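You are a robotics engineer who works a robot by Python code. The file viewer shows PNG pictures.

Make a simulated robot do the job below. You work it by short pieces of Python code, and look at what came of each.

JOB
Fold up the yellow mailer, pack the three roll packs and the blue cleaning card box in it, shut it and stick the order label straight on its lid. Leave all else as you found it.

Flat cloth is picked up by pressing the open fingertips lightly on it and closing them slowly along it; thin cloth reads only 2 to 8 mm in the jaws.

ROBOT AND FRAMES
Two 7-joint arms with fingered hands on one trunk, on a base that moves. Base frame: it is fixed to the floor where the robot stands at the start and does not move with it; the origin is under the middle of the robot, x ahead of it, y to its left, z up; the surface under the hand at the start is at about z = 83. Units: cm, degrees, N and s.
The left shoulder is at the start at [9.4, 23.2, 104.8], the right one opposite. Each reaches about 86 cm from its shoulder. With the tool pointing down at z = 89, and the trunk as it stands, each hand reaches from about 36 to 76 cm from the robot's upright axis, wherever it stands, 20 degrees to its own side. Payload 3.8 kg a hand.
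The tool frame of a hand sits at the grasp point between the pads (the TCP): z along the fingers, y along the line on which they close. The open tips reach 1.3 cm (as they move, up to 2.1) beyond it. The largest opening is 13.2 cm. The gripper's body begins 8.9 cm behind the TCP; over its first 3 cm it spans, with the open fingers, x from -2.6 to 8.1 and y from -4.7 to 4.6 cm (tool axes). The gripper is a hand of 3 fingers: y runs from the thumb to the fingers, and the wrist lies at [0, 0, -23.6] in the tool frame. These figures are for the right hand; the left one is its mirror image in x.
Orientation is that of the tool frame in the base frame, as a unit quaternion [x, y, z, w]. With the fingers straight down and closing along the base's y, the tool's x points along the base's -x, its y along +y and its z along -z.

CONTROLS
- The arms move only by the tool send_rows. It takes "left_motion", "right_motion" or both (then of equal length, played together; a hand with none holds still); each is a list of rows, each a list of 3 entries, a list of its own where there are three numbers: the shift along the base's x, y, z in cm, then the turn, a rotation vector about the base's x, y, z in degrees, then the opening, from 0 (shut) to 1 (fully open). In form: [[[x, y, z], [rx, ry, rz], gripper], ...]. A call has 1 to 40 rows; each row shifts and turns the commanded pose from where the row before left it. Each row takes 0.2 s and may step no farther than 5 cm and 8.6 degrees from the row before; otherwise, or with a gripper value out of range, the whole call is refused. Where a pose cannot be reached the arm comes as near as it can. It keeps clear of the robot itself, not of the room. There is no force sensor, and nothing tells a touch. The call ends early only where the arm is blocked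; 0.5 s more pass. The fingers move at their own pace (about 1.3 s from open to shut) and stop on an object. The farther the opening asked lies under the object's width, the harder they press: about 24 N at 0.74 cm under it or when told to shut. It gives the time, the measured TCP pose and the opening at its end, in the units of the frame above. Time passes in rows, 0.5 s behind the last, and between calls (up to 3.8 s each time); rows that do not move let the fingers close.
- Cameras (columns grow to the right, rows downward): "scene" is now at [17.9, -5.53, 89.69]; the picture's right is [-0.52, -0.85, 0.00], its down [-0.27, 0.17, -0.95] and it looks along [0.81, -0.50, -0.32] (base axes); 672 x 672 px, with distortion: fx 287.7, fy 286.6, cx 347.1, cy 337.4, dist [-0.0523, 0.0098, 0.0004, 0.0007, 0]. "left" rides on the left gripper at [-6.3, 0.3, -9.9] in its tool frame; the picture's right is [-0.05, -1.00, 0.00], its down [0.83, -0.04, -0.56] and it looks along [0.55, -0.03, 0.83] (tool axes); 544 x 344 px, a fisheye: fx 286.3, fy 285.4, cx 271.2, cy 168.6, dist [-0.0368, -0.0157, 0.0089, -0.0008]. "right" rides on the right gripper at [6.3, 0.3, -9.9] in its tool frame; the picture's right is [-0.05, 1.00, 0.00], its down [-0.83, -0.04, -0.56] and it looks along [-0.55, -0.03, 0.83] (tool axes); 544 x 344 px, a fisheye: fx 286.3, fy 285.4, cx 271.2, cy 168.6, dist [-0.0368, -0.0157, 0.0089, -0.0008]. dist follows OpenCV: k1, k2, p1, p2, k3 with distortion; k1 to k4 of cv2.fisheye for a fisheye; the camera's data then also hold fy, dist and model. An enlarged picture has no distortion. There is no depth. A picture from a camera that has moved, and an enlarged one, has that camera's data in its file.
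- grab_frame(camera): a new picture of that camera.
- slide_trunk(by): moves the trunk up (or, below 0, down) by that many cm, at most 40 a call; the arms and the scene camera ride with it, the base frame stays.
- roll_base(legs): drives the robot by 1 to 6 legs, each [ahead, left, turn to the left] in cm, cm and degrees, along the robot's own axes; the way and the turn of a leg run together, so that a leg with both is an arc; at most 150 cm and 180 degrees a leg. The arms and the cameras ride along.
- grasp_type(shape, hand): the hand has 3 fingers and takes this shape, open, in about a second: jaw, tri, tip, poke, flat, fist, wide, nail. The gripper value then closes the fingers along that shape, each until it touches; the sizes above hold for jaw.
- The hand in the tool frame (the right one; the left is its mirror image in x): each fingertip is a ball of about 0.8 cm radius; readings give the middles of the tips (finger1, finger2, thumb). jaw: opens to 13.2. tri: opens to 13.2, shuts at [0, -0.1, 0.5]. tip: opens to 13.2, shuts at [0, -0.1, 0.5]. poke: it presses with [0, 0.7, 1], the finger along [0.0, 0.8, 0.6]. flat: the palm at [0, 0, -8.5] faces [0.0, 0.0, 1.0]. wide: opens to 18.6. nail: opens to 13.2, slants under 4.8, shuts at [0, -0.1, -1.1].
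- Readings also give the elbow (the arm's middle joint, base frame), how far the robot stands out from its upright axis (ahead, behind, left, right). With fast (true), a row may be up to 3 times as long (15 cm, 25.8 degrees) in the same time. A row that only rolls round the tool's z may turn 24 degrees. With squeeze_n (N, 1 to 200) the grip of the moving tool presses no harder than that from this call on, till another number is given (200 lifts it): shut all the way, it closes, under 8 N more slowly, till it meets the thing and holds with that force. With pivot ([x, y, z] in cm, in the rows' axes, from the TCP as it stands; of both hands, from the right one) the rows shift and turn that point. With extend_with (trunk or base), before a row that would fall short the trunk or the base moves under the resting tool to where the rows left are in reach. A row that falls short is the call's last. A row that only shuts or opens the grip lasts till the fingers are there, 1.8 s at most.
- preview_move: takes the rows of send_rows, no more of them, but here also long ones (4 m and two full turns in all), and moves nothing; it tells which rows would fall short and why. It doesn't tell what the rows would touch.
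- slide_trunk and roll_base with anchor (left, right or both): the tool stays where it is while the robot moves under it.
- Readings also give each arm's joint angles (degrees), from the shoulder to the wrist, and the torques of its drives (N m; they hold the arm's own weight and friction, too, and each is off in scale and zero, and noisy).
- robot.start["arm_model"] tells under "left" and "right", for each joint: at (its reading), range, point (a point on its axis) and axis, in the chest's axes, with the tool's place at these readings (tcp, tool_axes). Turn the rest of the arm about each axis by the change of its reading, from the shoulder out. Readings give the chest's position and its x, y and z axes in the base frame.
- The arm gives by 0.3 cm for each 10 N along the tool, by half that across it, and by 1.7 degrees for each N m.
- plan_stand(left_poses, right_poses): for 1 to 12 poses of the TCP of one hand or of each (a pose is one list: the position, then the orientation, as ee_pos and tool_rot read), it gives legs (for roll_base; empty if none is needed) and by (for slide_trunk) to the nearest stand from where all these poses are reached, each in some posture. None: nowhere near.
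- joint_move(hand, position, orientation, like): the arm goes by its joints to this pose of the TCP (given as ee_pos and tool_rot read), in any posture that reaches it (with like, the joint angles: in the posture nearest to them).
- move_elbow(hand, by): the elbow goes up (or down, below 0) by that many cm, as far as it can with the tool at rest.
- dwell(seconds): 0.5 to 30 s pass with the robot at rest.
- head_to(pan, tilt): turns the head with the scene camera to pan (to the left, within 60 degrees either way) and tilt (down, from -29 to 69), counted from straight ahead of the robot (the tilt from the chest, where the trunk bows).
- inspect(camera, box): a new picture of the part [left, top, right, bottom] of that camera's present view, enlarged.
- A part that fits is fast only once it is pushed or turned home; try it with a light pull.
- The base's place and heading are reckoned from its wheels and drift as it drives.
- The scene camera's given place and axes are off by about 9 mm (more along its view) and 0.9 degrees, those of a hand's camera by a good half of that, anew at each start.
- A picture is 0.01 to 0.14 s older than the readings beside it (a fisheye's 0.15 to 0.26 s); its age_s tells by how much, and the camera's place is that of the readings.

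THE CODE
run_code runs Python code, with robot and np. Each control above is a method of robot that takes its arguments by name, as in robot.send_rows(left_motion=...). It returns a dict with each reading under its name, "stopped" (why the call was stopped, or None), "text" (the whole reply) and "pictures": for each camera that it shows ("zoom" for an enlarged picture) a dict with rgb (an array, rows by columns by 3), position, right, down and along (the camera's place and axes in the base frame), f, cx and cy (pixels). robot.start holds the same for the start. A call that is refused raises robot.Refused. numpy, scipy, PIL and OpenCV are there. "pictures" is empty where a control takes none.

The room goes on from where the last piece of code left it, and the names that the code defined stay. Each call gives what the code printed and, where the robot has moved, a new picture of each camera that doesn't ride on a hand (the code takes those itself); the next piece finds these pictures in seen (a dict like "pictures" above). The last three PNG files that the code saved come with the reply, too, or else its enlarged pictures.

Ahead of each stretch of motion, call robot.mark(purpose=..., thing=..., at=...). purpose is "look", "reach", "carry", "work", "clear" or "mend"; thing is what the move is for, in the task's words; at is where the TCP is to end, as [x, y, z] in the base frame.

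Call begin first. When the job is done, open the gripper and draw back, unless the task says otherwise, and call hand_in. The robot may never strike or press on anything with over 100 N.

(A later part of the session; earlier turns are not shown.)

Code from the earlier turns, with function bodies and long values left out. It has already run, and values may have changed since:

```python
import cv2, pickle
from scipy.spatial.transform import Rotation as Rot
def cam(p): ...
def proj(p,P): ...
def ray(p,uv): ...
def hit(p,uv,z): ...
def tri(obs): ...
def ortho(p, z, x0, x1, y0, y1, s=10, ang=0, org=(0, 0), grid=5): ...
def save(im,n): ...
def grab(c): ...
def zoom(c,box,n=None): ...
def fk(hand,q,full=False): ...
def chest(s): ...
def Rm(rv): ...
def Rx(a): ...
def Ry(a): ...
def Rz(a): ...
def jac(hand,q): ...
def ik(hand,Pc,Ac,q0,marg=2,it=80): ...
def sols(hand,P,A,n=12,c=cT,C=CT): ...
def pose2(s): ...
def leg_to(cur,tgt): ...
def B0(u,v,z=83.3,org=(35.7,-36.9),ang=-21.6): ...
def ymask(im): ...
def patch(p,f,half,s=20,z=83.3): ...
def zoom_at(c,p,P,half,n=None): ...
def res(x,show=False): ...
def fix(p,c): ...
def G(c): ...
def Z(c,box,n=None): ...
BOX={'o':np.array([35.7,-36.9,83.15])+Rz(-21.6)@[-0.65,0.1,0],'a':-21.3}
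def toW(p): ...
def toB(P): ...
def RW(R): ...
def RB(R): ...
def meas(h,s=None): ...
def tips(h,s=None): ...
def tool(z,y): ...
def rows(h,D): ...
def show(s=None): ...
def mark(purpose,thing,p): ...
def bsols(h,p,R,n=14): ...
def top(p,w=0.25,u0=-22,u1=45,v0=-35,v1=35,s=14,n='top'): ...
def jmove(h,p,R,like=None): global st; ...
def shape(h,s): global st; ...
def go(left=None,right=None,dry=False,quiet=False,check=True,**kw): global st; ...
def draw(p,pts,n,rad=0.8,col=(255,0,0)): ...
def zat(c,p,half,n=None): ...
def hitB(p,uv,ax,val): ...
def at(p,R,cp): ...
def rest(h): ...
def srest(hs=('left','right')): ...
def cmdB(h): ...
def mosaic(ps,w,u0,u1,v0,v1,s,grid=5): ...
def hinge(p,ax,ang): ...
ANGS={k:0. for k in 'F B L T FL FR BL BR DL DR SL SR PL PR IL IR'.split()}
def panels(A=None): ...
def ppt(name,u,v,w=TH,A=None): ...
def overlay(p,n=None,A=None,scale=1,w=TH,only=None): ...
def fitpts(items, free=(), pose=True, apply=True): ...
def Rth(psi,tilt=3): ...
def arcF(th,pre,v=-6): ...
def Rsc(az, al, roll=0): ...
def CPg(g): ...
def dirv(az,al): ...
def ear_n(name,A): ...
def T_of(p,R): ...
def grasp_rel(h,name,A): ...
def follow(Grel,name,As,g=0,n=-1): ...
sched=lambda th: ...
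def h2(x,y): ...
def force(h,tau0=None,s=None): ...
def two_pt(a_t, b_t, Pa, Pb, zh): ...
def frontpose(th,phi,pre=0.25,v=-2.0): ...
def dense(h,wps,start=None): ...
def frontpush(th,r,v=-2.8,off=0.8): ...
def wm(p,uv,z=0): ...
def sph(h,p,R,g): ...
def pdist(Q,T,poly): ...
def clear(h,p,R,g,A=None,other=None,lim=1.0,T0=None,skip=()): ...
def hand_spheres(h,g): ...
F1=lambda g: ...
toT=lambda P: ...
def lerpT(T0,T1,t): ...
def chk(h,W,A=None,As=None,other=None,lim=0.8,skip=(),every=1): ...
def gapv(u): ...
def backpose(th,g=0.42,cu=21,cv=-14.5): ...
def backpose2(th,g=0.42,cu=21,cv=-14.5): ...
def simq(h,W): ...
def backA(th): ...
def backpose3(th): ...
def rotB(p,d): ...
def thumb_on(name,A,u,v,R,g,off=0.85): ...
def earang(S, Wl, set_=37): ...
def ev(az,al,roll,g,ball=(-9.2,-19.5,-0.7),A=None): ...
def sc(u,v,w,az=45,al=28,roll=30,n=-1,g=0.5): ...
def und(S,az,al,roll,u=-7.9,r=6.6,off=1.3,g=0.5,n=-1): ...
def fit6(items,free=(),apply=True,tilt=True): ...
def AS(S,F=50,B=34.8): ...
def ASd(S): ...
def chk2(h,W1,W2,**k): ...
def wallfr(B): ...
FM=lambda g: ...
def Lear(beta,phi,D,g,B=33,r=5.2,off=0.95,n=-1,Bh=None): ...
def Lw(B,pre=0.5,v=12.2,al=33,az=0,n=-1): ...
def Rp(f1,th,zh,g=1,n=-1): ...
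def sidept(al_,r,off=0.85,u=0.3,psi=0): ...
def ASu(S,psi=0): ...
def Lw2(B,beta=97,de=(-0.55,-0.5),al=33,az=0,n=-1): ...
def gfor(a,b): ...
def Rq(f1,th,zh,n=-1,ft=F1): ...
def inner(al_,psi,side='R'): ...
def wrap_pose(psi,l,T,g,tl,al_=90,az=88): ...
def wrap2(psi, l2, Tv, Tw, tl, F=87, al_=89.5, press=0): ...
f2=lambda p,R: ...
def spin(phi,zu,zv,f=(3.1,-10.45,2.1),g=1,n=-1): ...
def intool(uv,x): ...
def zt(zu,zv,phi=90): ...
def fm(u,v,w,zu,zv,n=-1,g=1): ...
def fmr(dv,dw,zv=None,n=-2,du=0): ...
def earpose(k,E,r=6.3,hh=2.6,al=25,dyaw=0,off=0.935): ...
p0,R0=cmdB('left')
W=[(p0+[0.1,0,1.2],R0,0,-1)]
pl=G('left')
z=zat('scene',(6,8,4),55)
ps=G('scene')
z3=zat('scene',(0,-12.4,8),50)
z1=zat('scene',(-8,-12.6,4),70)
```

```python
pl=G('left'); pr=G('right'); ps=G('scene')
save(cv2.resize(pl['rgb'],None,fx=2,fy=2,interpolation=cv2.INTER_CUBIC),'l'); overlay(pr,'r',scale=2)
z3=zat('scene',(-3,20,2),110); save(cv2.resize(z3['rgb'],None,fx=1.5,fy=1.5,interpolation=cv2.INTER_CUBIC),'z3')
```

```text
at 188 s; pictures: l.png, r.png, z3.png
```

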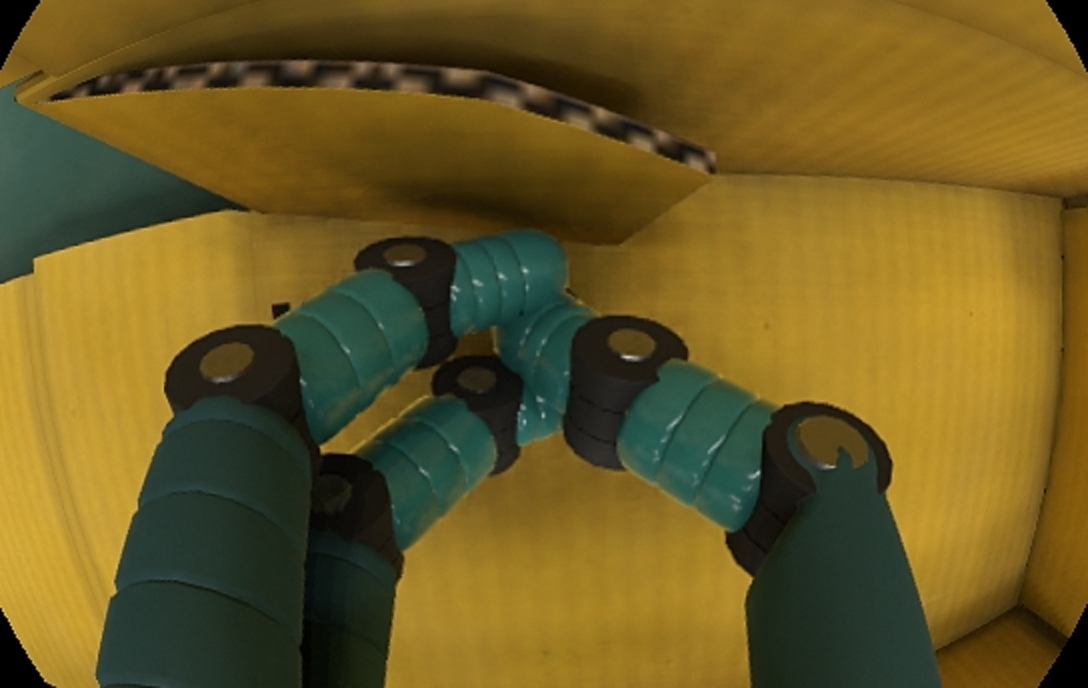

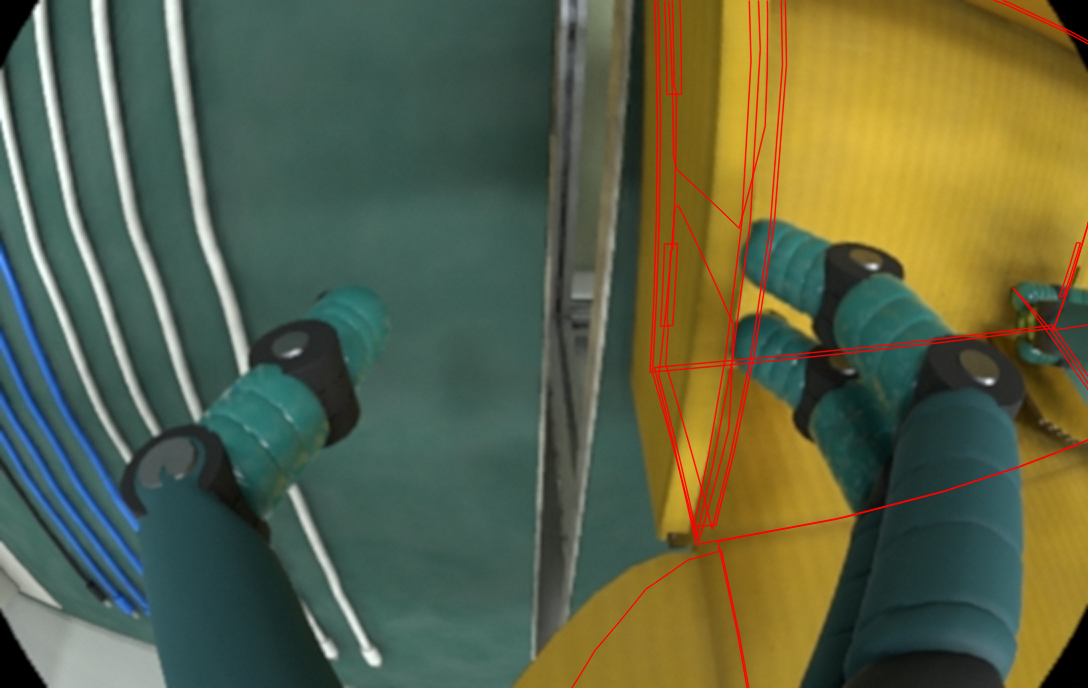

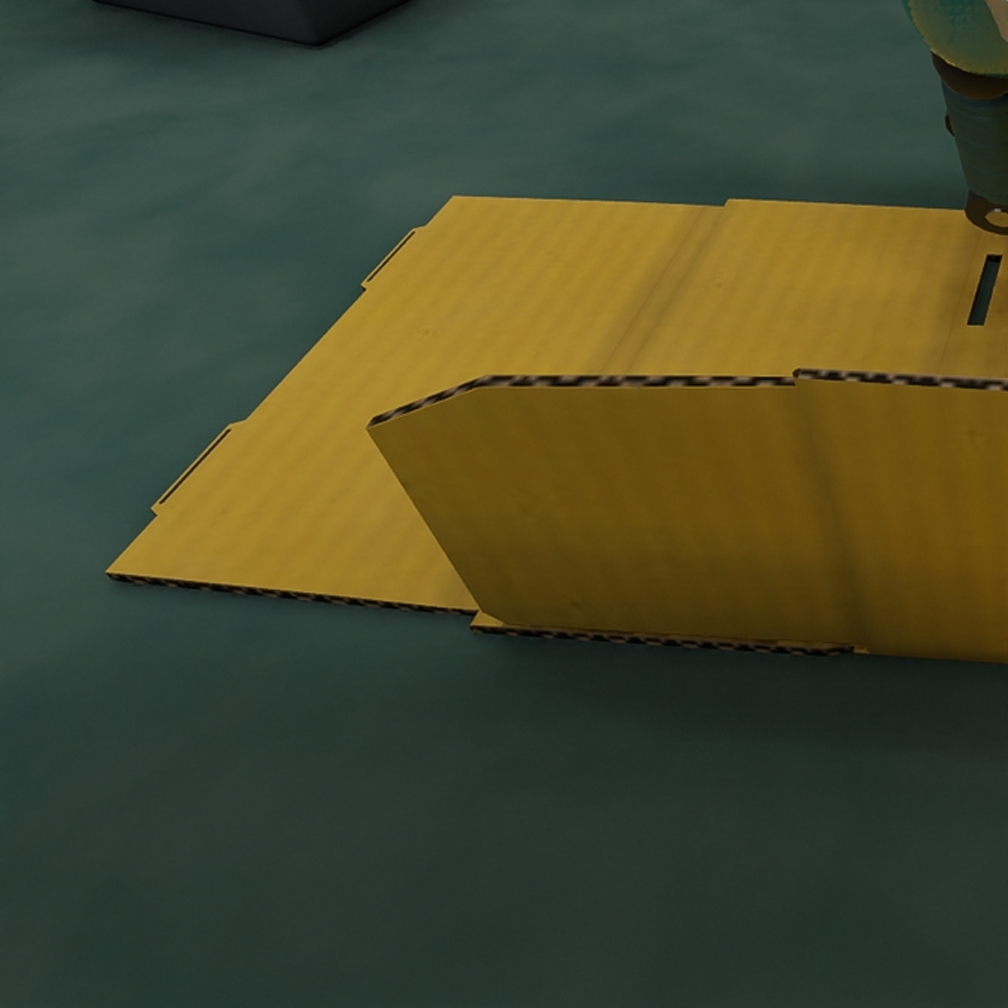

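```python
srest()
s15=lambda x,y:np.array([(x+0.5)/1.5-0.5,(y+0.5)/1.5-0.5]); s2=lambda x,y:np.array([(x+0.5)/2-0.5,(y+0.5)/2-0.5]); s13=lambda x,y:np.array([(x+0.5)/1.3-0.5,(y+0.5)/1.3-0.5])
items=[(z3,s15(106,572),'IL',-7.85,29.85),(z3,s15(454,196),'IL',7.85,29.85),(z3,s15(728,199),'SL',8.57,21.25),(z3,s15(471,625),'SL',-8.57,21.25),
(z3,s15(987,255),'base',6.2,12.68),(z3,s15(968,324),'base',2.7,12.68),(z3,s15(367,428),'FL',-14.75,20.8,0),(z1,s13(318,617),'base',-8.5,-13,0.05),(z1,s13(714,268),'F',-16.5,-13,0),
(ps,s15(757,458),'base',8.15,-12.1),(pl,s2(34,258),'SL',8.57,21.25),(pl,s2(715,172),'BL',14.75,20.8,0),(pl,s2(620,244),'BL',9.1,20.8,0),(pl,s2(1063,205),'base',8.15,-12.1),(pl,s2(1022,605),'base',-8.15,-12.1)]
fit6(items,free=['BL','F','SL'],apply=False)
```

```text
left rest [5.69 5.99 2.77] err [ 0.23 -0.14 -0.09] rot [-0.16 -0.38  0.08] tips [[6.91, 6.36, 3.16], [4.58, 5.5, 2.24], [5.78, 6.11, 2.82]]
right rest [  0.34 -16.93   8.39] err [0.42 0.11 0.12] rot [ 0.1  -0.14  0.46] tips [[-0.81, -12.38, 8.03], [1.54, -12.36, 8.07], [0.31, -21.39, 7.85]]
d pose [ 1.4  -0.97 -5.98] lift,roll,pitch [ 0.06 -0.44  0.03] {'BL': 155.0, 'F': 85.6, 'SL': 0.7} 
 res [0.13 0.11 0.02 0.07 0.06 0.13 0.08 0.12 0.13 0.31 3.48 0.14 0.46 0.58 0.39]
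at 188 s; pictures: none, as the robot has not moved
```

```python
del items[10]
fit6(items,free=['BL','F'],tilt=False)
print(BOX,'gap v',gapv(-8),gapv(8)); print(cmdB('left')[0],cmdB('right')[0]); srest()
Rr=zt(0.05,0.0,90)
WR=[((0.2,-15.2,8.0),Rr,0.42,-2),((0,-13.0,6.6),Rr,0.2,-3),((0,-12.65,6.5),Rr,0.2,-2),(None,None,0.2,-2)]
Es=list(range(152,65,-8))
WL=[(*earpose('BL',E,al=27),0,-1) for E in Es]
chk('right',WR,lim=0.5); go(left=WL,right=WR,dry=True); print(len(dense('left',WL)))
overlay(G('scene'),'s',scale=1.5)
```

```text
d pose [ 1.45 -1.   -5.99] lift,roll,pitch [-0. -0.  0.] {'BL': 154.3, 'F': 85.4} 
 res [0.07 0.06 0.05 0.05 0.04 0.06 0.14 0.1  0.09 0.36 0.19 0.46 0.49 0.53]
{'o': array([ 30.33, -42.55,  83.15]), 'a': np.float64(-25.273126944306675)} gap v -14.164069420953457 -13.962813170316268
[3.25 7.52 2.86] [  0.15 -16.11   8.27]
left rest [3.49 7.4  2.77] err [ 0.24 -0.12 -0.09] rot [-0.12 -0.4   0.08] tips [[4.66, 7.89, 3.16], [2.44, 6.79, 2.24], [3.57, 7.52, 2.82]]
right rest [  0.56 -15.96   8.39] err [0.41 0.16 0.12] rot [ 0.12 -0.13  0.46] tips [[-1.06, -11.55, 8.03], [1.27, -11.29, 8.07], [0.99, -20.4, 7.85]]
right 0 [  0.2 -15.7   8.1] {'FR': ('f1tip', 0.26), 'BR': ('f2tip', 0.31), 'SR': ('f1tip', 0.43), 'PR': ('f1tip', 0.13), 'IR': ('f1tip', -0.27)}
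right 1 [  0.2 -15.2   8. ] {'FR': ('f1tip', 0.29), 'BR': ('f2tip', 0.24), 'PR': ('f2tip', 0.25), 'IR': ('f1tip', -0.2)}
right 2 [  0.1 -14.5   7.5] {'FR': ('f1tip', 0.49), 'BR': ('f2tip', 0.49), 'IR': ('f1tip', 0.05)}
right 3 [  0.1 -13.7   7.1] {'IR': ('f1tip', 0.29)}
13 rows; every row is in reach
13
at 188 s; pictures: scene, s.png
```

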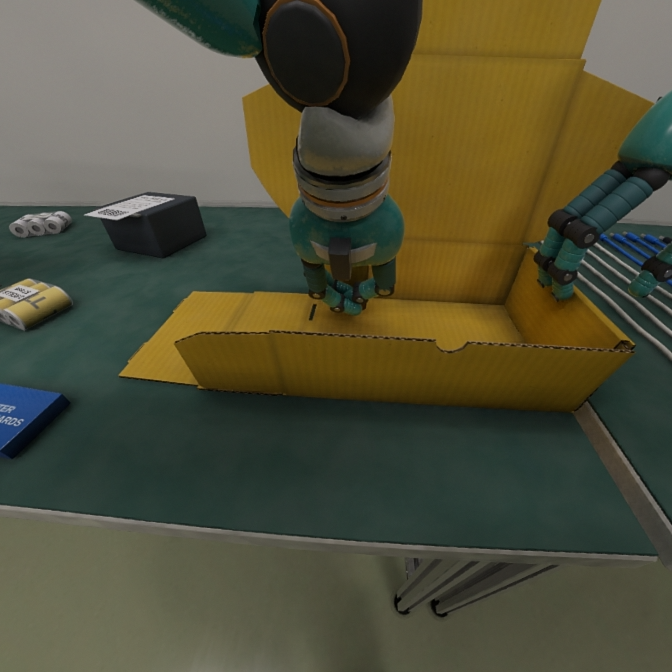

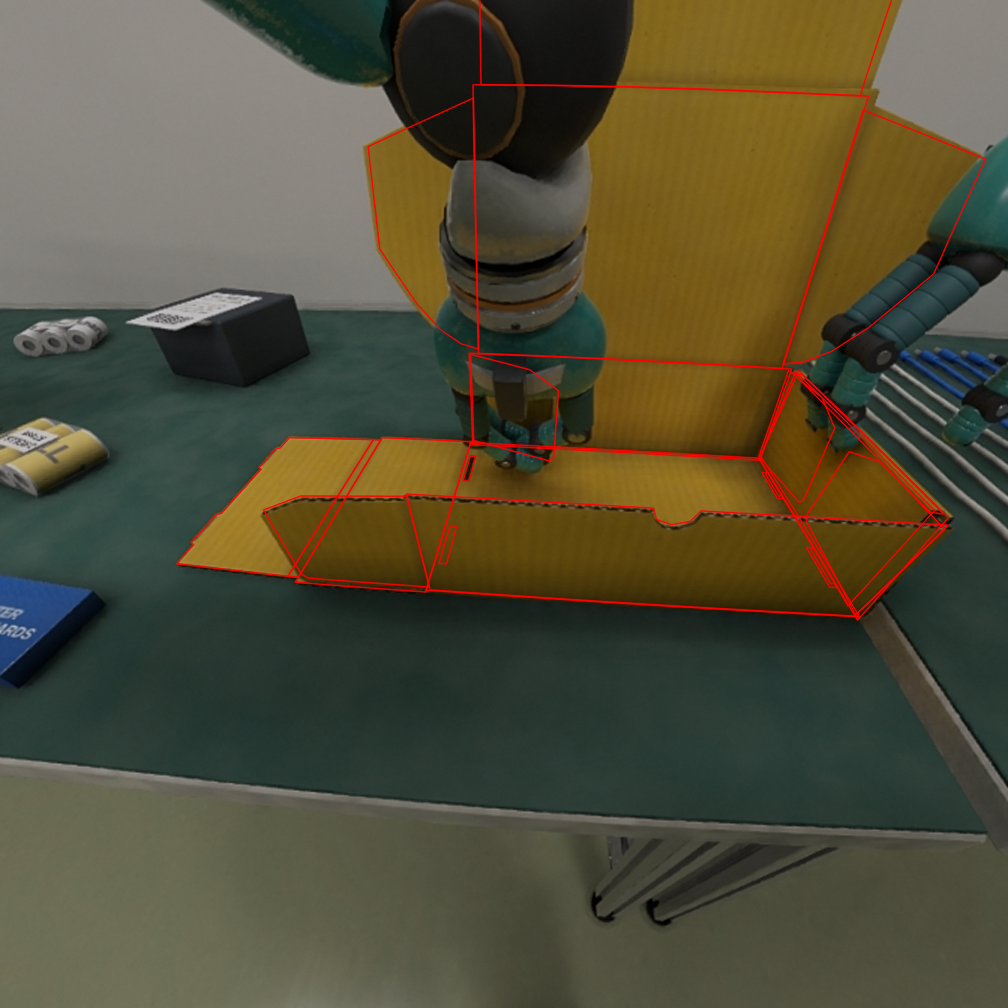

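```python
WR=[((0.2,-15.0,8.0),Rr,0.45,-2),((0,-12.9,6.6),Rr,0.2,-3),((0,-12.65,6.5),Rr,0.2,-2),(None,None,0.0,-1),(None,None,0.0,-5)]
mark('work','yellow mailer: hold the right wall, ease off the back left ear',WL[-1][0])
go(left=WL,right=WR)
ps=G('scene'); pl=G('left')
overlay(ps,'s',A={'BL':80},scale=1.5); overlay(pl,'l',A={'BL':80},scale=2)
```

```text
left tcp [ 3.25 17.25  3.26] err [ 0.5   0.14 -0.1 ] rot err [-0.    0.17 -0.12] w 0.0 
  tips [[3.41, 15.99, 3.65], [2.94, 18.43, 2.74], [3.35, 17.14, 3.31]] 
  q [87.5, 48.8, -92.3, 79.6, -57.0, 59.2, -167.7] elbow [-15.64  44.41  34.97] 
  tau [17.3, 4.78, 6.34, 1.14, 0.27, -0.06, -0.09]
right tcp [  0.17 -12.49   6.35] err [ 0.17  0.16 -0.15] rot err [ 0.33 -0.23  0.44] w 0.91 
  tips [[-0.94, -11.94, 5.88], [1.39, -12.09, 6.03], [0.25, -14.09, 6.06]] 
  q [74.3, 62.5, -68.7, 111.6, 80.9, -82.9, -21.1] elbow [-14.42 -39.19  33.3 ] 
  tau [12.09, 5.67, 6.36, 0.59, -0.02, 0.03, -0.14]
at 192 s; pictures: scene, s.png, l.png
```

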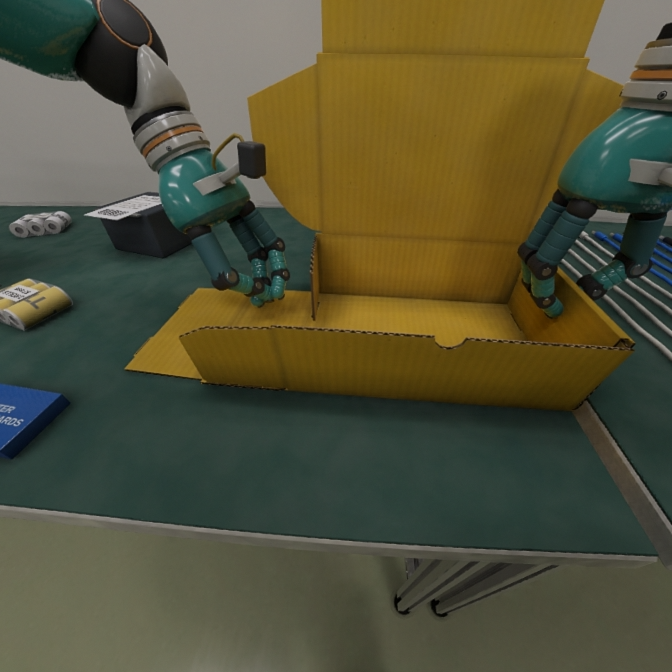

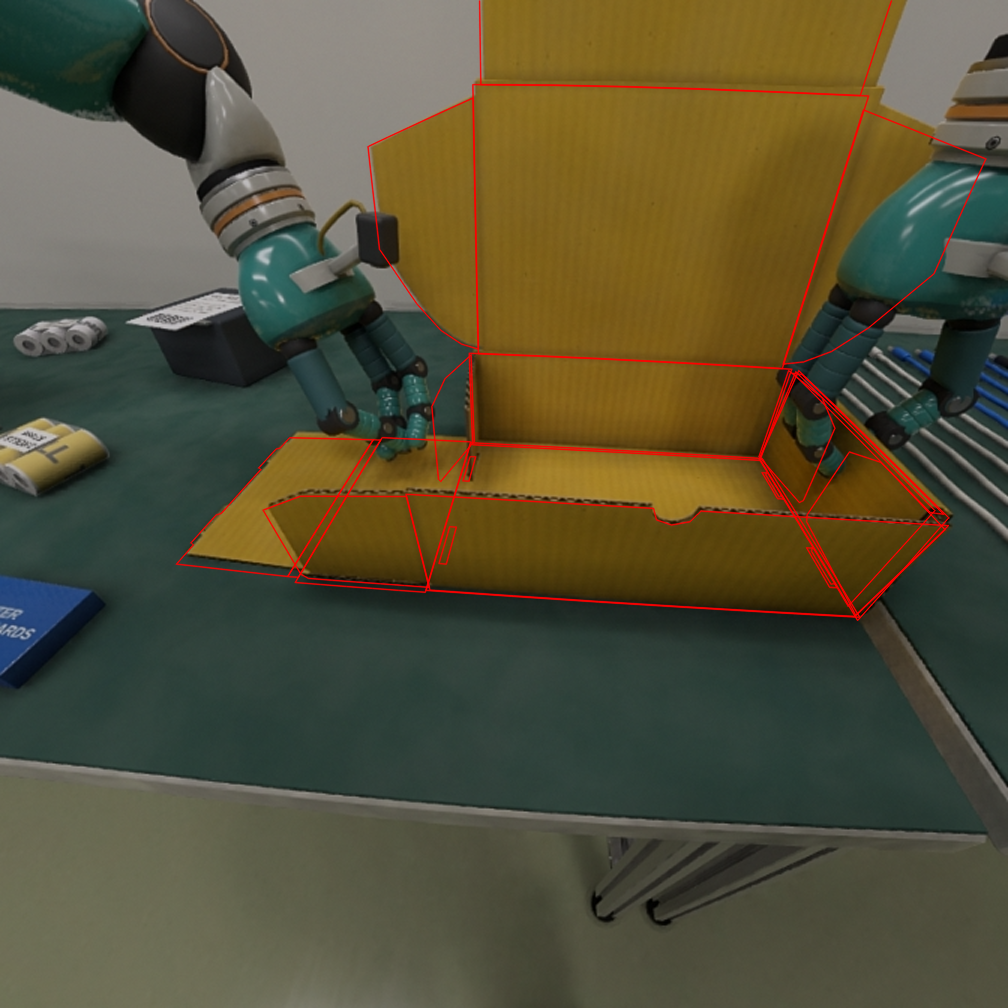

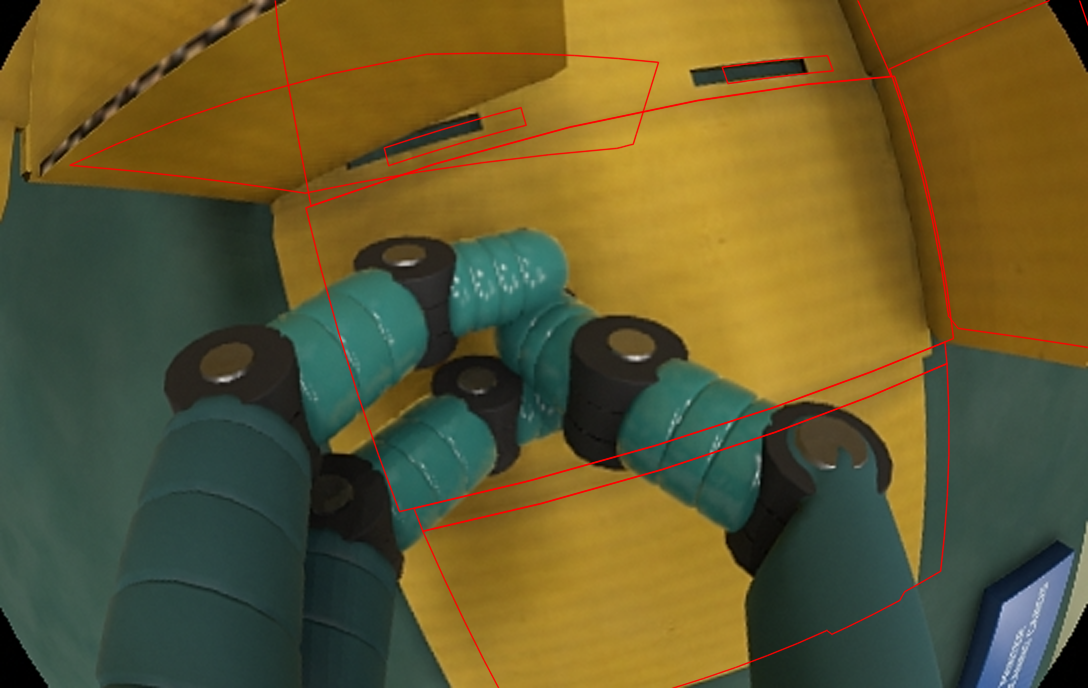

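```python
z3=zat('scene',(-3,20,2),110); save(cv2.resize(z3['rgb'],None,fx=1.5,fy=1.5,interpolation=cv2.INTER_CUBIC),'z3')
z1=zat('scene',(-4,-12.6,4),100); overlay(z1,'z1',scale=1.5)
srest()
```

```text
left rest [ 3.28 17.38  3.32] err [ 0.53  0.26 -0.04] rot [-0.07  0.36 -0.11] tips [[3.45, 16.11, 3.7], [2.97, 18.56, 2.79], [3.38, 17.26, 3.37]]
right rest [  0.37 -12.72   6.37] err [ 0.37 -0.07 -0.13] rot [ 0.19 -0.23  0.53] tips [[-0.74, -12.17, 5.9], [1.59, -12.32, 6.05], [0.45, -14.32, 6.09]]
at 192 s; pictures: z3.png, z1.png
```

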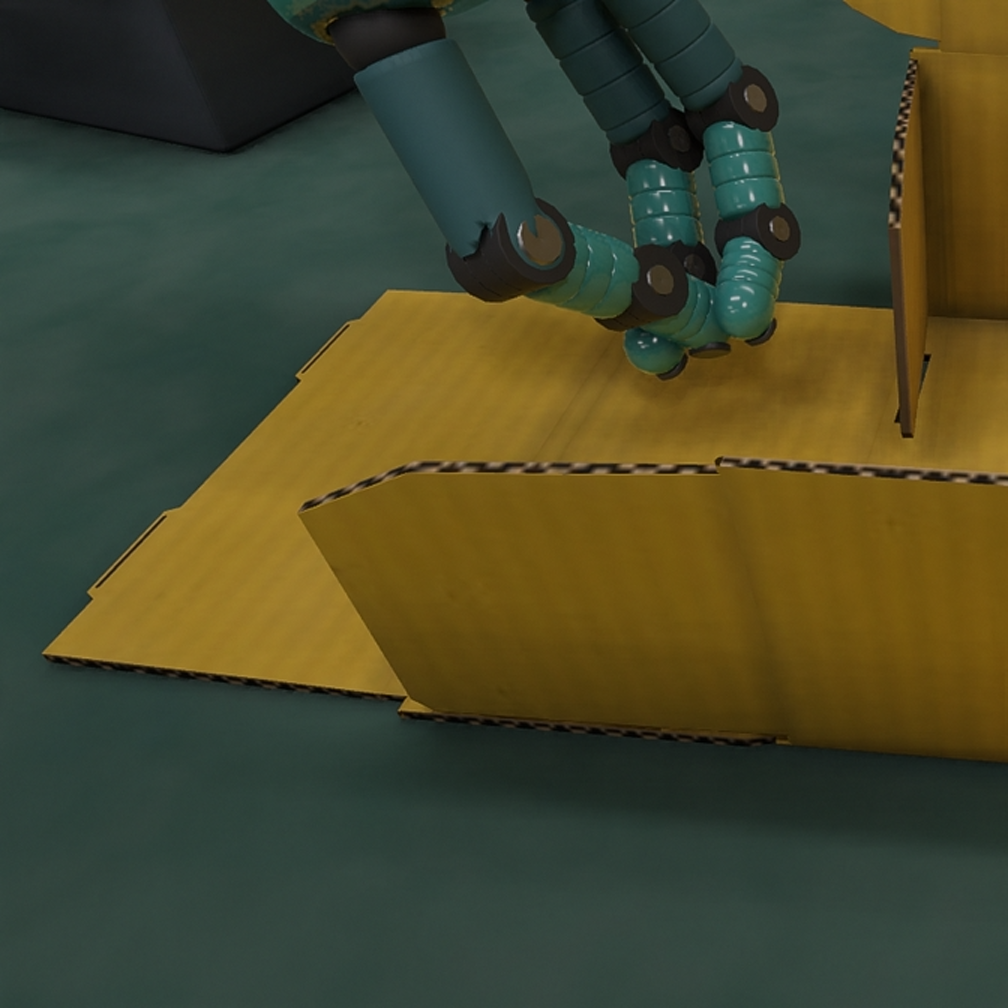

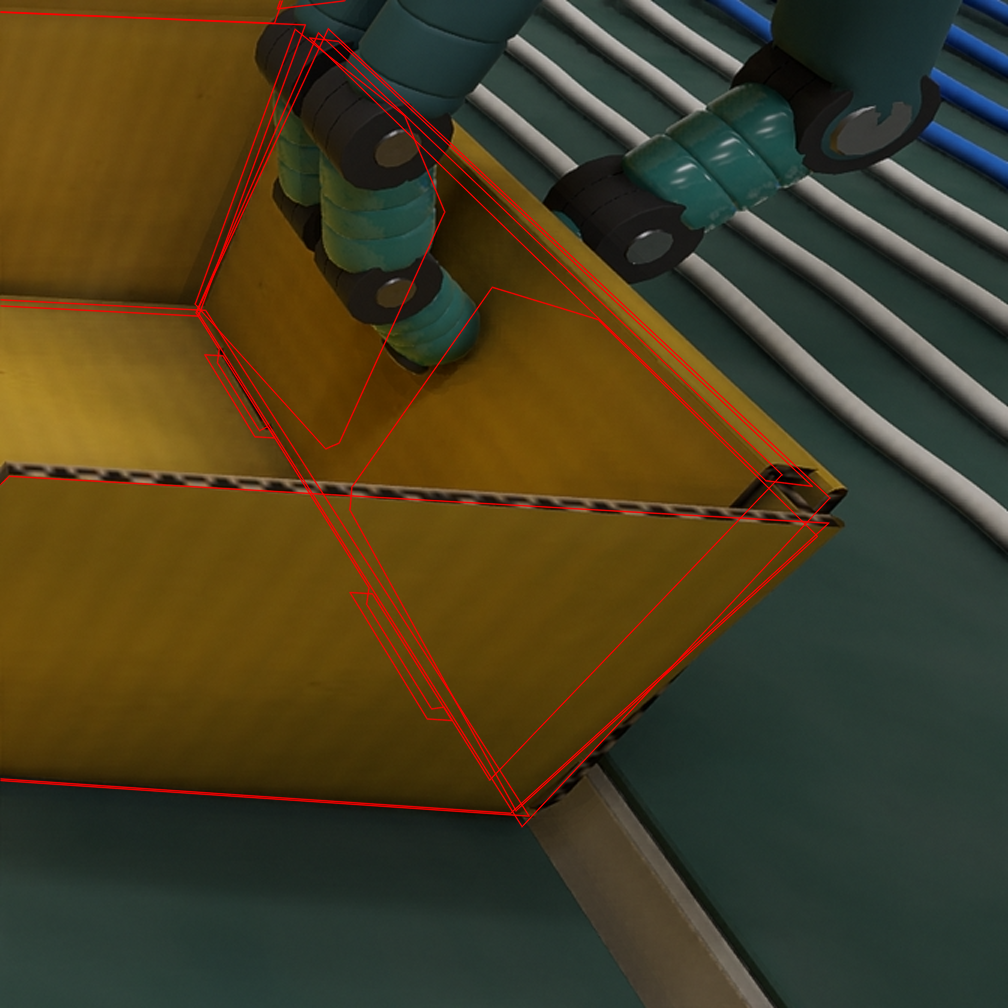

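```python
items=[(z3,s15(43,654),'IL',-7.85,29.85),(z3,s15(387,290),'IL',7.85,29.85),(z3,s15(399,711),'SL',-8.57,21.25),
(z3,s15(930,355),'base',6.2,12.2),(z3,s15(299,513),'FL',-14.75,20.8,0),(z1,s15(522,813),'base',-8.5,-13,0.05),(z1,s15(843,526),'F',-16.5,-13,0),
(z1,s15(193,306),'base',8.15,-12.1),(z3,s15(894,232),'BL',14.75,20.8,0.135),(z3,s15(908,436),'BL',8.72,20.45,0.135)]
ANGS['BL']=96; fit6(items,free=['BL','F'],tilt=False)
S,n=hand_spheres('left',0)
for a,b in zip(n,S):
    if b[2]>-7: print(a,b.round(2))
```

```text
d pose [ 0.38 -0.24 -0.82] lift,roll,pitch [-0. -0. -0.] {'BL': 96.1, 'F': 85.5} 
 res [0.1  0.08 0.04 0.06 0.1  0.1  0.11 0.19 0.51 0.17]
f1tip [-1.2  0.8  0.5  0.8]
f1d [-1.2   1.36 -0.18  0.82]
f1d [-1.2   2.2  -1.2   0.92]
f1m [-1.2   2.65 -2.08  0.9 ]
f1m [-1.2   3.18 -3.12  0.98]
f1m [-1.2   3.7  -4.15  1.05]
f1p [-1.2   3.62 -5.18  1.  ]
f1p [-1.2   3.51 -6.55  1.03]
f2tip [1.2 0.8 0.5 0.8]
f2d [ 1.2   1.36 -0.18  0.82]
f2d [ 1.2   2.2  -1.2   0.92]
f2m [ 1.2   2.65 -2.08  0.9 ]
f2m [ 1.2   3.18 -3.12  0.98]
f2m [ 1.2   3.7  -4.15  1.05]
f2p [ 1.2   3.62 -5.18  1.  ]
f2p [ 1.2   3.51 -6.55  1.03]
thtip [-0.   -0.9   0.4   0.85]
thd [-0.   -1.42 -0.36  0.87]
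thd [-0.   -2.2  -1.5   0.97]
thm [-0.   -2.8  -2.3   0.95]
thm [-0.   -3.5  -3.22  1.02]
thm [-0.   -4.2  -4.15  1.1 ]
thp [-0.   -3.98 -5.18  1.1 ]
thp [-0.   -3.69 -6.55  1.13]
at 192 s; pictures: none, as the robot has not moved
```

```python
def earfit(k,E,phi,al,r=6.0,w=2.6,daz=0):
    s=1 if k[0]=='B' else -1; A={k:E}; T,poly=panels(A)[k]
    c=ppt(k,s*(8.42+w),12.8+r,0.135,A); n=ppt(k,s*(8.42+w),12.8+r,-0.865,A)-c
    az=np.degrees(np.arctan2(-n[1],-n[0]))+daz
    z=dirv(az,al); R0=zt(0,0,phi); ax=np.cross([0,0,-1],z); R=Rot.from_rotvec(ax/np.linalg.norm(ax)*np.radians(al)).as_matrix()@R0
    nh=np.array([n[0],n[1],0]); p=c+nh*4; p[2]=w
    for it in range(30):
        S,nm=sph('left',p,R,0); d=pdist(S[:,:3],T,poly)-S[:,3]; i=d.argmin(); p=p-nh*d[i]*0.8
    q=np.linalg.inv(T)@np.r_[S[i,:3],1]
    return p,R,(nm[i],round(abs(q[0])-8.42,1),round(q[1]-12.8,1))
tab=[(0,60,25,6.3),(15,58,25,6.3),(30,55,27,6.2),(45,52,30,6.1),(60,52,33,6),(75,55,36,6),(90,60,38,6),(105,68,38,6),(120,78,36,6),(135,88,28,6),(150,96,18,6),(164,100,10,6)]
FLP={}
for E,phi,al,r in tab:
    p,R,info=earfit('FL',E,phi,al,r); FLP[E]=(p,R); print(E,p.round(1),info,clear('left',p,R,0,{'FL':E},lim=0.8))
```

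```text
0 [-11.3  19.1   2.6] ('f1d', np.float64(4.6), np.float64(7.6)) {'FL': ('f1d', 0.0)}
15 [-9.3 19.5  2.6] ('f1tip', np.float64(2.5), np.float64(6.7)) {'FL': ('f1tip', 0.0)}
30 [-7.5 19.3  2.6] ('f1tip', np.float64(2.4), np.float64(6.9)) {'FL': ('f1tip', -0.0), 'SL': ('f2tip', 0.57), 'PL': ('f2tip', 0.78)}
45 [-5.8 18.6  2.6] ('f1tip', np.float64(2.2), np.float64(7.0)) {'table': ('f2tip', 0.72), 'FL': ('f1tip', 0.0), 'SL': ('f2tip', 0.45)}
60 [-4.4 17.4  2.6] ('f1tip', np.float64(2.0), np.float64(7.2)) {'table': ('f2tip', 0.61), 'FL': ('f1tip', 0.0), 'SL': ('f2tip', 0.34)}
75 [-3.3 16.   2.6] ('thtip', np.float64(2.1), np.float64(5.3)) {'table': ('f2tip', 0.55), 'FL': ('thtip', 0.0), 'SL': ('f2tip', 0.28)}
90 [-2.6 14.6  2.6] ('thtip', np.float64(2.2), np.float64(5.5)) {'table': ('f2tip', 0.61), 'FL': ('thtip', 0.0), 'SL': ('f2tip', 0.34)}
105 [-2.3 13.1  2.6] ('thtip', np.float64(2.2), np.float64(5.9)) {'base': ('f1tip', 0.74), 'FL': ('thtip', 0.0), 'SL': ('f2tip', 0.56)}
120 [-2.5 11.5  2.6] ('thtip', np.float64(2.2), np.float64(6.2)) {'table': ('f1tip', 0.73), 'base': ('f1tip', 0.46), 'FL': ('thtip', -0.0), 'DL': ('cam', 0.72)}
135 [-3.1  9.8  2.6] ('thtip', np.float64(2.0), np.float64(6.6)) {'table': ('f1tip', 0.7), 'base': ('f1tip', 0.43), 'FL': ('thtip', 0.0), 'BL': ('cam', 0.32)}
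150 [-4.   8.5  2.6] ('f2tip', np.float64(2.0), np.float64(4.8)) {'base': ('f1tip', 0.62), 'FL': ('f2tip', 0.0)}
164 [-4.9  7.6  2.6] ('f2tip', np.float64(2.0), np.float64(5.1)) {'FL': ('f2tip', 0.0)}
at 192 s; pictures: none, as the robot has not moved
```

```python
tab=[(0,75,22,5.6),(15,70,22,5.6),(30,62,24,5.6),(45,55,27,5.6),(60,50,30,5.7),(75,50,33,6),(90,52,34,6.2),(105,58,33,6.3),(120,68,30,6.4),(135,80,23,6.5),(150,92,15,6.6),(163,100,8,6.8)]
FLP={}
for E,phi,al,r in tab:
    p,R,info=earfit('FL',E,phi,al,r,w=3.3); FLP[E]=(p,R); print(E,p.round(1),info,clear('left',p,R,0,{'FL':E},lim=1.2,other=(*cmdB('right'),0)))
pA,RA=FLP[0]; pc,Rc=cmdB('left')
Wa=[((0.5,19.2,6.5),Rsc(Rc,RA,0.25) if False else Rot.from_matrix(Rc).as_matrix(),0,4)]
```

```text
0 [-11.1  18.4   3.3] ('f1tip', np.float64(3.3), np.float64(6.1)) {'FL': ('f1tip', -0.0)}
15 [-9.4 18.8  3.3] ('f1tip', np.float64(3.1), np.float64(6.3)) {'FL': ('f1tip', 0.0)}
30 [-7.8 18.7  3.3] ('f1tip', np.float64(3.0), np.float64(6.4)) {'FL': ('f1tip', 0.0)}
45 [-6.2 18.2  3.3] ('f1tip', np.float64(2.9), np.float64(6.6)) {'FL': ('f1tip', -0.0), 'SL': ('f2tip', 1.18)}
60 [-4.7 17.3  3.3] ('f1tip', np.float64(2.7), np.float64(6.8)) {'FL': ('f1tip', -0.0), 'SL': ('f2tip', 1.1)}
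75 [-3.3 15.9  3.3] ('f1tip', np.float64(2.5), np.float64(7.3)) {'FL': ('f1tip', 0.0), 'SL': ('f2tip', 1.03)}
90 [-2.5 14.6  3.3] ('thtip', np.float64(2.8), np.float64(5.6)) {'FL': ('thtip', 0.0), 'SL': ('f2tip', 1.05)}
105 [-2.1 13.2  3.3] ('thm', np.float64(7.3), np.float64(5.6)) {'FL': ('thm', 0.0), 'BL': ('f1tip', 0.86)}
120 [-2.  11.6  3.3] ('thm', np.float64(7.2), np.float64(7.2)) {'FL': ('thm', 0.0), 'BL': ('f1d', 0.35), 'DL': ('cam', 0.74)}
135 [-2.6  9.7  3.3] ('thm', np.float64(5.7), np.float64(8.2)) {'L': ('cam', 1.02), 'FL': ('thm', -0.0), 'BL': ('f1m', 0.6), 'DL': ('cam', 0.94)}
150 [-3.9  8.   3.3] ('f2tip', np.float64(2.6), np.float64(5.3)) {'FL': ('f2tip', -0.0)}
163 [-4.7  6.9  3.3] ('f2tip', np.float64(2.6), np.float64(5.8)) {'FL': ('f2tip', 0.0)}
at 192 s; pictures: none, as the robot has not moved
```

```python
import itertools
for E,ph0,al0 in[(90,50,38),(105,58,38),(120,70,36),(135,85,26)]:
    res=[]
    for phi,al,r,daz in itertools.product((ph0-15,ph0,ph0+15),(al0-4,al0,al0+5),(5.0,5.6),(0,20)):
        p,R,info=earfit('FL',E,phi,al,r,w=2.9,daz=daz)
        if info[0] not in('thtip','thd','f1tip','f2tip') or info[2]>7: continue
        c=clear('left',p,R,0,{'FL':E},lim=3,skip=('FL','table','base','SL','PL','IL'))
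        S,nm=sph('left',p,R,0); T,poly=panels({'FL':E})['FL']; d=pdist(S[:,:3],T,poly)-S[:,3]
        hi=min(d[i] for i in range(len(S)) if S[i,2]>6)
        m=min([v[1] for v in c.values()]+[3]); res.append((round(min(m,hi*2.5),2),phi,al,r,daz,info[0],round(hi,2),m))
    res.sort(reverse=True); print(E); [print('  ',x) for x in res[:6]]
```

```text
90
   (2.15, 35, 43, 5.6, 0, 'f1tip', np.float64(1.23), 2.15)
   (2.15, 35, 43, 5.0, 0, 'f1tip', np.float64(1.23), 2.15)
   (2.15, 35, 38, 5.6, 0, 'f1tip', np.float64(0.9), 2.15)
   (1.81, 35, 38, 5.0, 0, 'f1tip', np.float64(0.9), 1.81)
   (np.float64(1.68), 50, 43, 5.6, 0, 'thtip', np.float64(0.67), 2.28)
   (np.float64(1.68), 50, 43, 5.0, 0, 'thtip', np.float64(0.67), 2.29)
105
   (np.float64(1.56), 43, 43, 5.0, 0, 'thtip', np.float64(0.62), 1.74)
   (np.float64(1.19), 58, 43, 5.6, 0, 'thtip', np.float64(0.48), 1.4)
   (np.float64(1.19), 58, 43, 5.0, 0, 'thtip', np.float64(0.48), 2.0)
   (1.17, 43, 43, 5.6, 0, 'thtip', np.float64(0.62), 1.17)
   (np.float64(1.06), 43, 43, 5.6, 20, 'thtip', np.float64(0.42), 1.34)
   (np.float64(1.06), 43, 43, 5.0, 20, 'thtip', np.float64(0.42), 1.34)
120
   (np.float64(1.23), 85, 41, 5.0, 0, 'thtip', np.float64(0.49), 1.38)
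   (np.float64(1.01), 85, 41, 5.6, 20, 'thtip', np.float64(0.4), 1.48)
   (np.float64(1.01), 85, 41, 5.0, 20, 'thtip', np.float64(0.4), 2.05)
   (np.float64(0.96), 70, 41, 5.0, 0, 'thtip', np.float64(0.38), 1.31)
   (np.float64(0.92), 55, 41, 5.0, 0, 'thtip', np.float64(0.37), 1.16)
   (0.8, 85, 41, 5.6, 0, 'thtip', np.float64(0.49), 0.8)
135
   (np.float64(1.55), 100, 31, 5.6, 20, 'f2tip', np.float64(0.62), 1.8)
   (np.float64(1.55), 100, 31, 5.0, 20, 'f2tip', np.float64(0.62), 2.17)
   (np.float64(0.87), 100, 26, 5.6, 20, 'f2tip', np.float64(0.35), 1.85)
   (np.float64(0.86), 100, 26, 5.0, 20, 'f2tip', np.float64(0.35), 2.13)
   (np.float64(0.73), 100, 26, 5.0, 0, 'f2tip', np.float64(0.29), 0.9)
   (0.7, 100, 26, 5.6, 0, 'f2tip', np.float64(0.44), 0.7)
at 192 s; pictures: none, as the robot has not moved
```

```python
tab=[(0,70,22,5.6,0),(15,64,23,5.6,0),(30,56,26,5.6,0),(45,49,30,5.5,0),(60,45,34,5.4,0),(75,45,38,5.3,0),(90,50,42,5.2,0),(105,62,43,5.0,0),(120,82,40,5.0,13),(135,98,30,5.2,20),(148,100,19,5.8,15),(159,100,10,6.3,5)]
FLP={}
for E,phi,al,r,daz in tab:
    p,R,info=earfit('FL',E,phi,al,r,w=3.0,daz=daz); FLP[E]=(p,R); print(E,p.round(1),info,clear('left',p,R,0,{'FL':E},lim=1.2,other=(*cmdB('right'),0),skip=('FL',)))
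pA,RA=FLP[0]; pc,Rc=cmdB('left')
def sl(Ra,Rb,t): return Rot.from_rotvec(Rot.from_matrix(Rb@Ra.T).as_rotvec()*t).as_matrix()@Ra
Wa=[((-0.5,19,7.0),sl(Rc,RA,0.25),0,-3),((-5,20,10.2),sl(Rc,RA,0.5),0,-3),((-10.5,20,10.2),sl(Rc,RA,0.75),0,-3),((-13,19,7),sl(Rc,RA,0.92),0,-2),(pA+[-0.9,0,0.3],RA,0,-2)]
chk('left',Wa,lim=0.8)
Wf=[(*FLP[E],0,-2) for E in FLP]
o=simq('left',Wa+Wf)
for q,el,e in o[::3]: print(q.round(0),el.round(0),np.round(e,2))
go(left=Wa+Wf,dry=True)
```

```text
0 [-11.1  18.4   3. ] ('f1d', np.float64(4.8), np.float64(7.3)) {}
15 [-9.5 18.8  3. ] ('f1tip', np.float64(2.9), np.float64(6.2)) {}
30 [-7.8 18.8  3. ] ('f1tip', np.float64(2.8), np.float64(6.3)) {'SL': ('f2tip', 0.98)}
45 [-6.3 18.2  3. ] ('f1tip', np.float64(2.7), np.float64(6.4)) {'table': ('f2tip', 1.14), 'SL': ('f2tip', 0.87)}
60 [-5.  17.2  3. ] ('f1tip', np.float64(2.6), np.float64(6.5)) {'table': ('f2tip', 1.02), 'SL': ('f2tip', 0.75)}
75 [-4.  15.8  3. ] ('f1tip', np.float64(2.4), np.float64(6.6)) {'table': ('f2tip', 0.92), 'SL': ('f2tip', 0.65)}
90 [-3.5 14.6  3. ] ('thtip', np.float64(2.7), np.float64(4.6)) {'table': ('f2tip', 0.9), 'SL': ('f2tip', 0.63)}
105 [-3.4 13.3  3. ] ('thtip', np.float64(2.8), np.float64(4.8)) {'table': ('f2tip', 1.12), 'base': ('f2tip', 1.13), 'SL': ('f2tip', 0.85)}
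120 [-3.4 11.9  3. ] ('thtip', np.float64(2.7), np.float64(5.3)) {'table': ('f1tip', 1.19), 'base': ('f1tip', 0.92), 'SL': ('f1d', 1.07)}
135 [-3.8 10.3  3. ] ('f2tip', np.float64(2.2), np.float64(3.9)) {'table': ('f1tip', 1.11), 'base': ('f1tip', 0.84)}
148 [-4.   8.9  3. ] ('f2tip', np.float64(2.3), np.float64(4.6)) {'base': ('f1tip', 0.99)}
159 [-4.5  7.7  3. ] ('f2tip', np.float64(2.3), np.float64(5.3)) {'base': ('f1tip', 1.2)}
[  90.   54.  -95.   89.  -60.   53. -156.] [-18.  46.  37.] 0.01
[ 100.   64. -104.  110.  -74.   40. -117.] [-21.  49.  43.] 0.0
[ 111.   69. -112.  130. -102.   39.  -65.] [-23.  50.  47.] 0.01
[ 107.   63. -109.  143. -124.   57.  -17.] [-21.  48.  46.] 0.01
[ 122.   36. -134.  138. -138.   49.   29.] [-15.  34.  50.] 0.0
[ 122.   39. -136.  135. -142.   44.   25.] [-16.  35.  50.] 0.0
[ 120.   47. -139.  132. -155.   33.   17.] [-17.  40.  50.] 0.0
[ 114.   54. -136.  125. -163.   16.    8.] [-19.  44.  47.] 0.0
[ 110.   54. -135.  112. -161.   -7.    6.] [-18.  44.  46.] 0.0
[ 112.   44. -141.   98. -156.  -30.   20.] [-15.  40.  45.] 0.0
[ 114.   36. -146.   90. -152.  -41.   39.] [-14.  35.  46.] 0.01
[ 117.   32. -146.   91. -156.  -38.   66.] [-14.  33.  47.] 0.01
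[ 123.   24. -146.   92. -163.  -34.   92.] [-14.  28.  49.] 1.76
[ 132.   15. -146.  101. -163.  -21.  102.] [-16.  21.  52.] 5.13
40 rows; every row is in reach
at 192 s; pictures: scene
```

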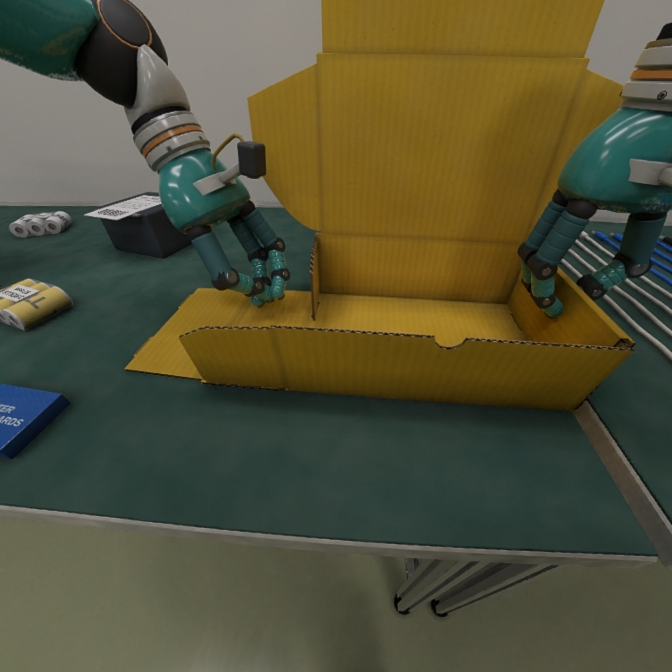

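```python
p,R,info=earfit('FL',0,76,24,5.4,w=3.0); FLP[0]=(p,R); pA,RA=p,R
Wa=[((-0.5,19,7.0),sl(Rc,RA,0.25),0,-3),((-5,20,10.2),sl(Rc,RA,0.5),0,-3),((-10.5,20,10.2),sl(Rc,RA,0.75),0,-3),((-13,19,7),sl(Rc,RA,0.92),0,-2),(pA+[-0.9,0,0.3],RA,0,-2)]
prc,Rrc=cmdB('right')
mark('reach','yellow mailer: front left ear',pA)
Wf=[(*FLP[E],0,-2) for E in (0,15,30,45)]; Wf[0]=(*FLP[0],0,-1)
go(left=Wa+Wf,right=[(prc+[0.1,-0.05,-0.85],None,0,-4)])
ps=G('scene'); overlay(ps,'s',A={'FL':45},scale=1.5)
```

```text
left tcp [-5.99 18.24  2.9 ] err [ 0.32  0.02 -0.1 ] rot err [-0.08 -0.04  0.4 ] w 0.0 
  tips [[-4.77, 17.92, 3.32], [-7.19, 18.38, 2.35], [-5.85, 18.29, 2.95]] 
  q [102.2, 61.3, -119.8, 127.5, -139.8, 30.5, -20.1] elbow [-19.93  48.27  43.06] 
  tau [13.36, 1.94, 5.43, 1.7, -0.64, -0.23, -0.03]
right tcp [  0.12 -12.27   6.3 ] err [0.22 0.19 0.65] rot err [ 0.36 -0.34  0.55] w 0.95 
  tips [[-1.04, -11.91, 5.81], [1.38, -11.89, 6.08], [0.23, -13.87, 6.01]] 
  q [74.0, 62.3, -68.8, 111.1, 80.5, -82.7, -21.3] elbow [-14.34 -39.04  33.06] 
  tau [8.69, 4.45, 3.12, -0.34, -0.72, 0.4, -0.21]
at 197 s; pictures: scene, s.png
```

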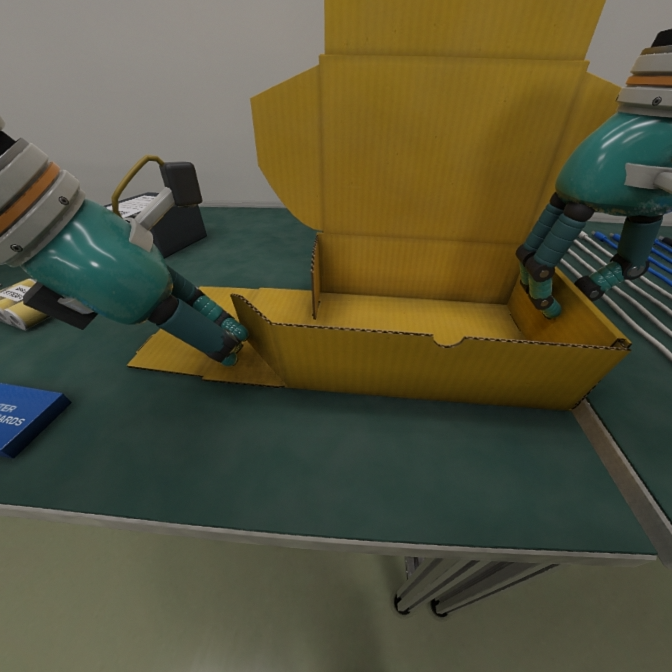

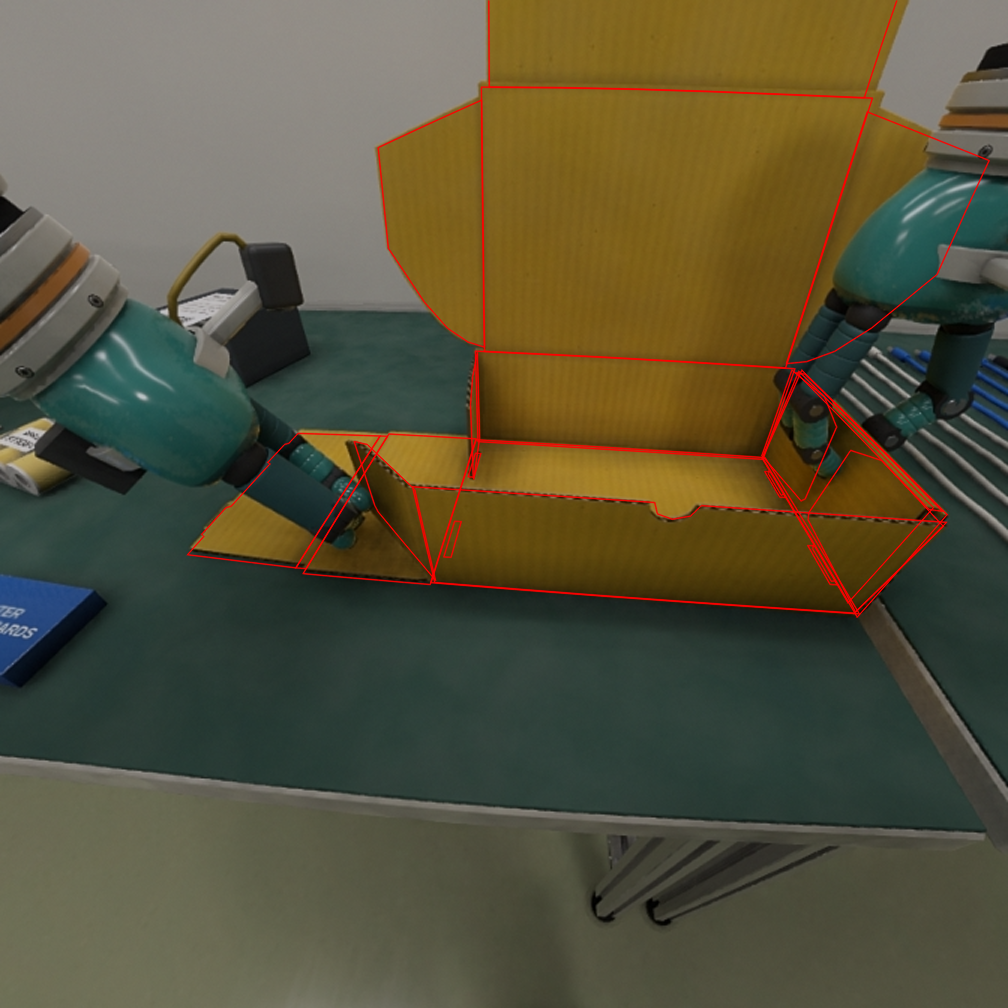

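```python
Wf=[(*FLP[E],0,-2) for E in (60,75,90,105,120,135,148,159)]
mark('work','yellow mailer: crease the front left ear',Wf[-1][0])
go(left=Wf)
ps=G('scene'); overlay(ps,'s',A={'FL':159},scale=1.5)
z=zat('scene',(-7,8,6),90); overlay(z,'z1',A={'FL':159},scale=1.5)
```

```text
left tcp [-4.14  7.57  2.83] err [ 0.33 -0.1  -0.17] rot err [ 0.23 -0.32 -0.19] w 0.0 
  tips [[-3.18, 8.54, 2.32], [-5.28, 6.94, 2.91], [-4.16, 7.6, 2.63]] 
  q [97.9, 31.7, -96.4, 89.0, -75.1, 66.3, -13.8] elbow [-12.73  34.28  37.54] 
  tau [16.76, 4.31, 6.33, 1.33, 0.09, 0.06, -0.06]
right tcp [  0.14 -12.26   6.27] err [0.24 0.2  0.62] rot err [ 0.25 -0.36  0.54] w 1.0 
  tips [[-1.02, -11.91, 5.78], [1.4, -11.88, 6.05], [0.2, -13.96, 6.01]] 
  q [74.2, 62.3, -68.8, 111.3, 80.5, -82.8, -21.2] elbow [-14.34 -39.04  33.06] 
  tau [8.41, 4.84, 3.32, -0.57, -0.61, 0.41, -0.27]
at 203 s; pictures: scene, s.png, z1.png
```

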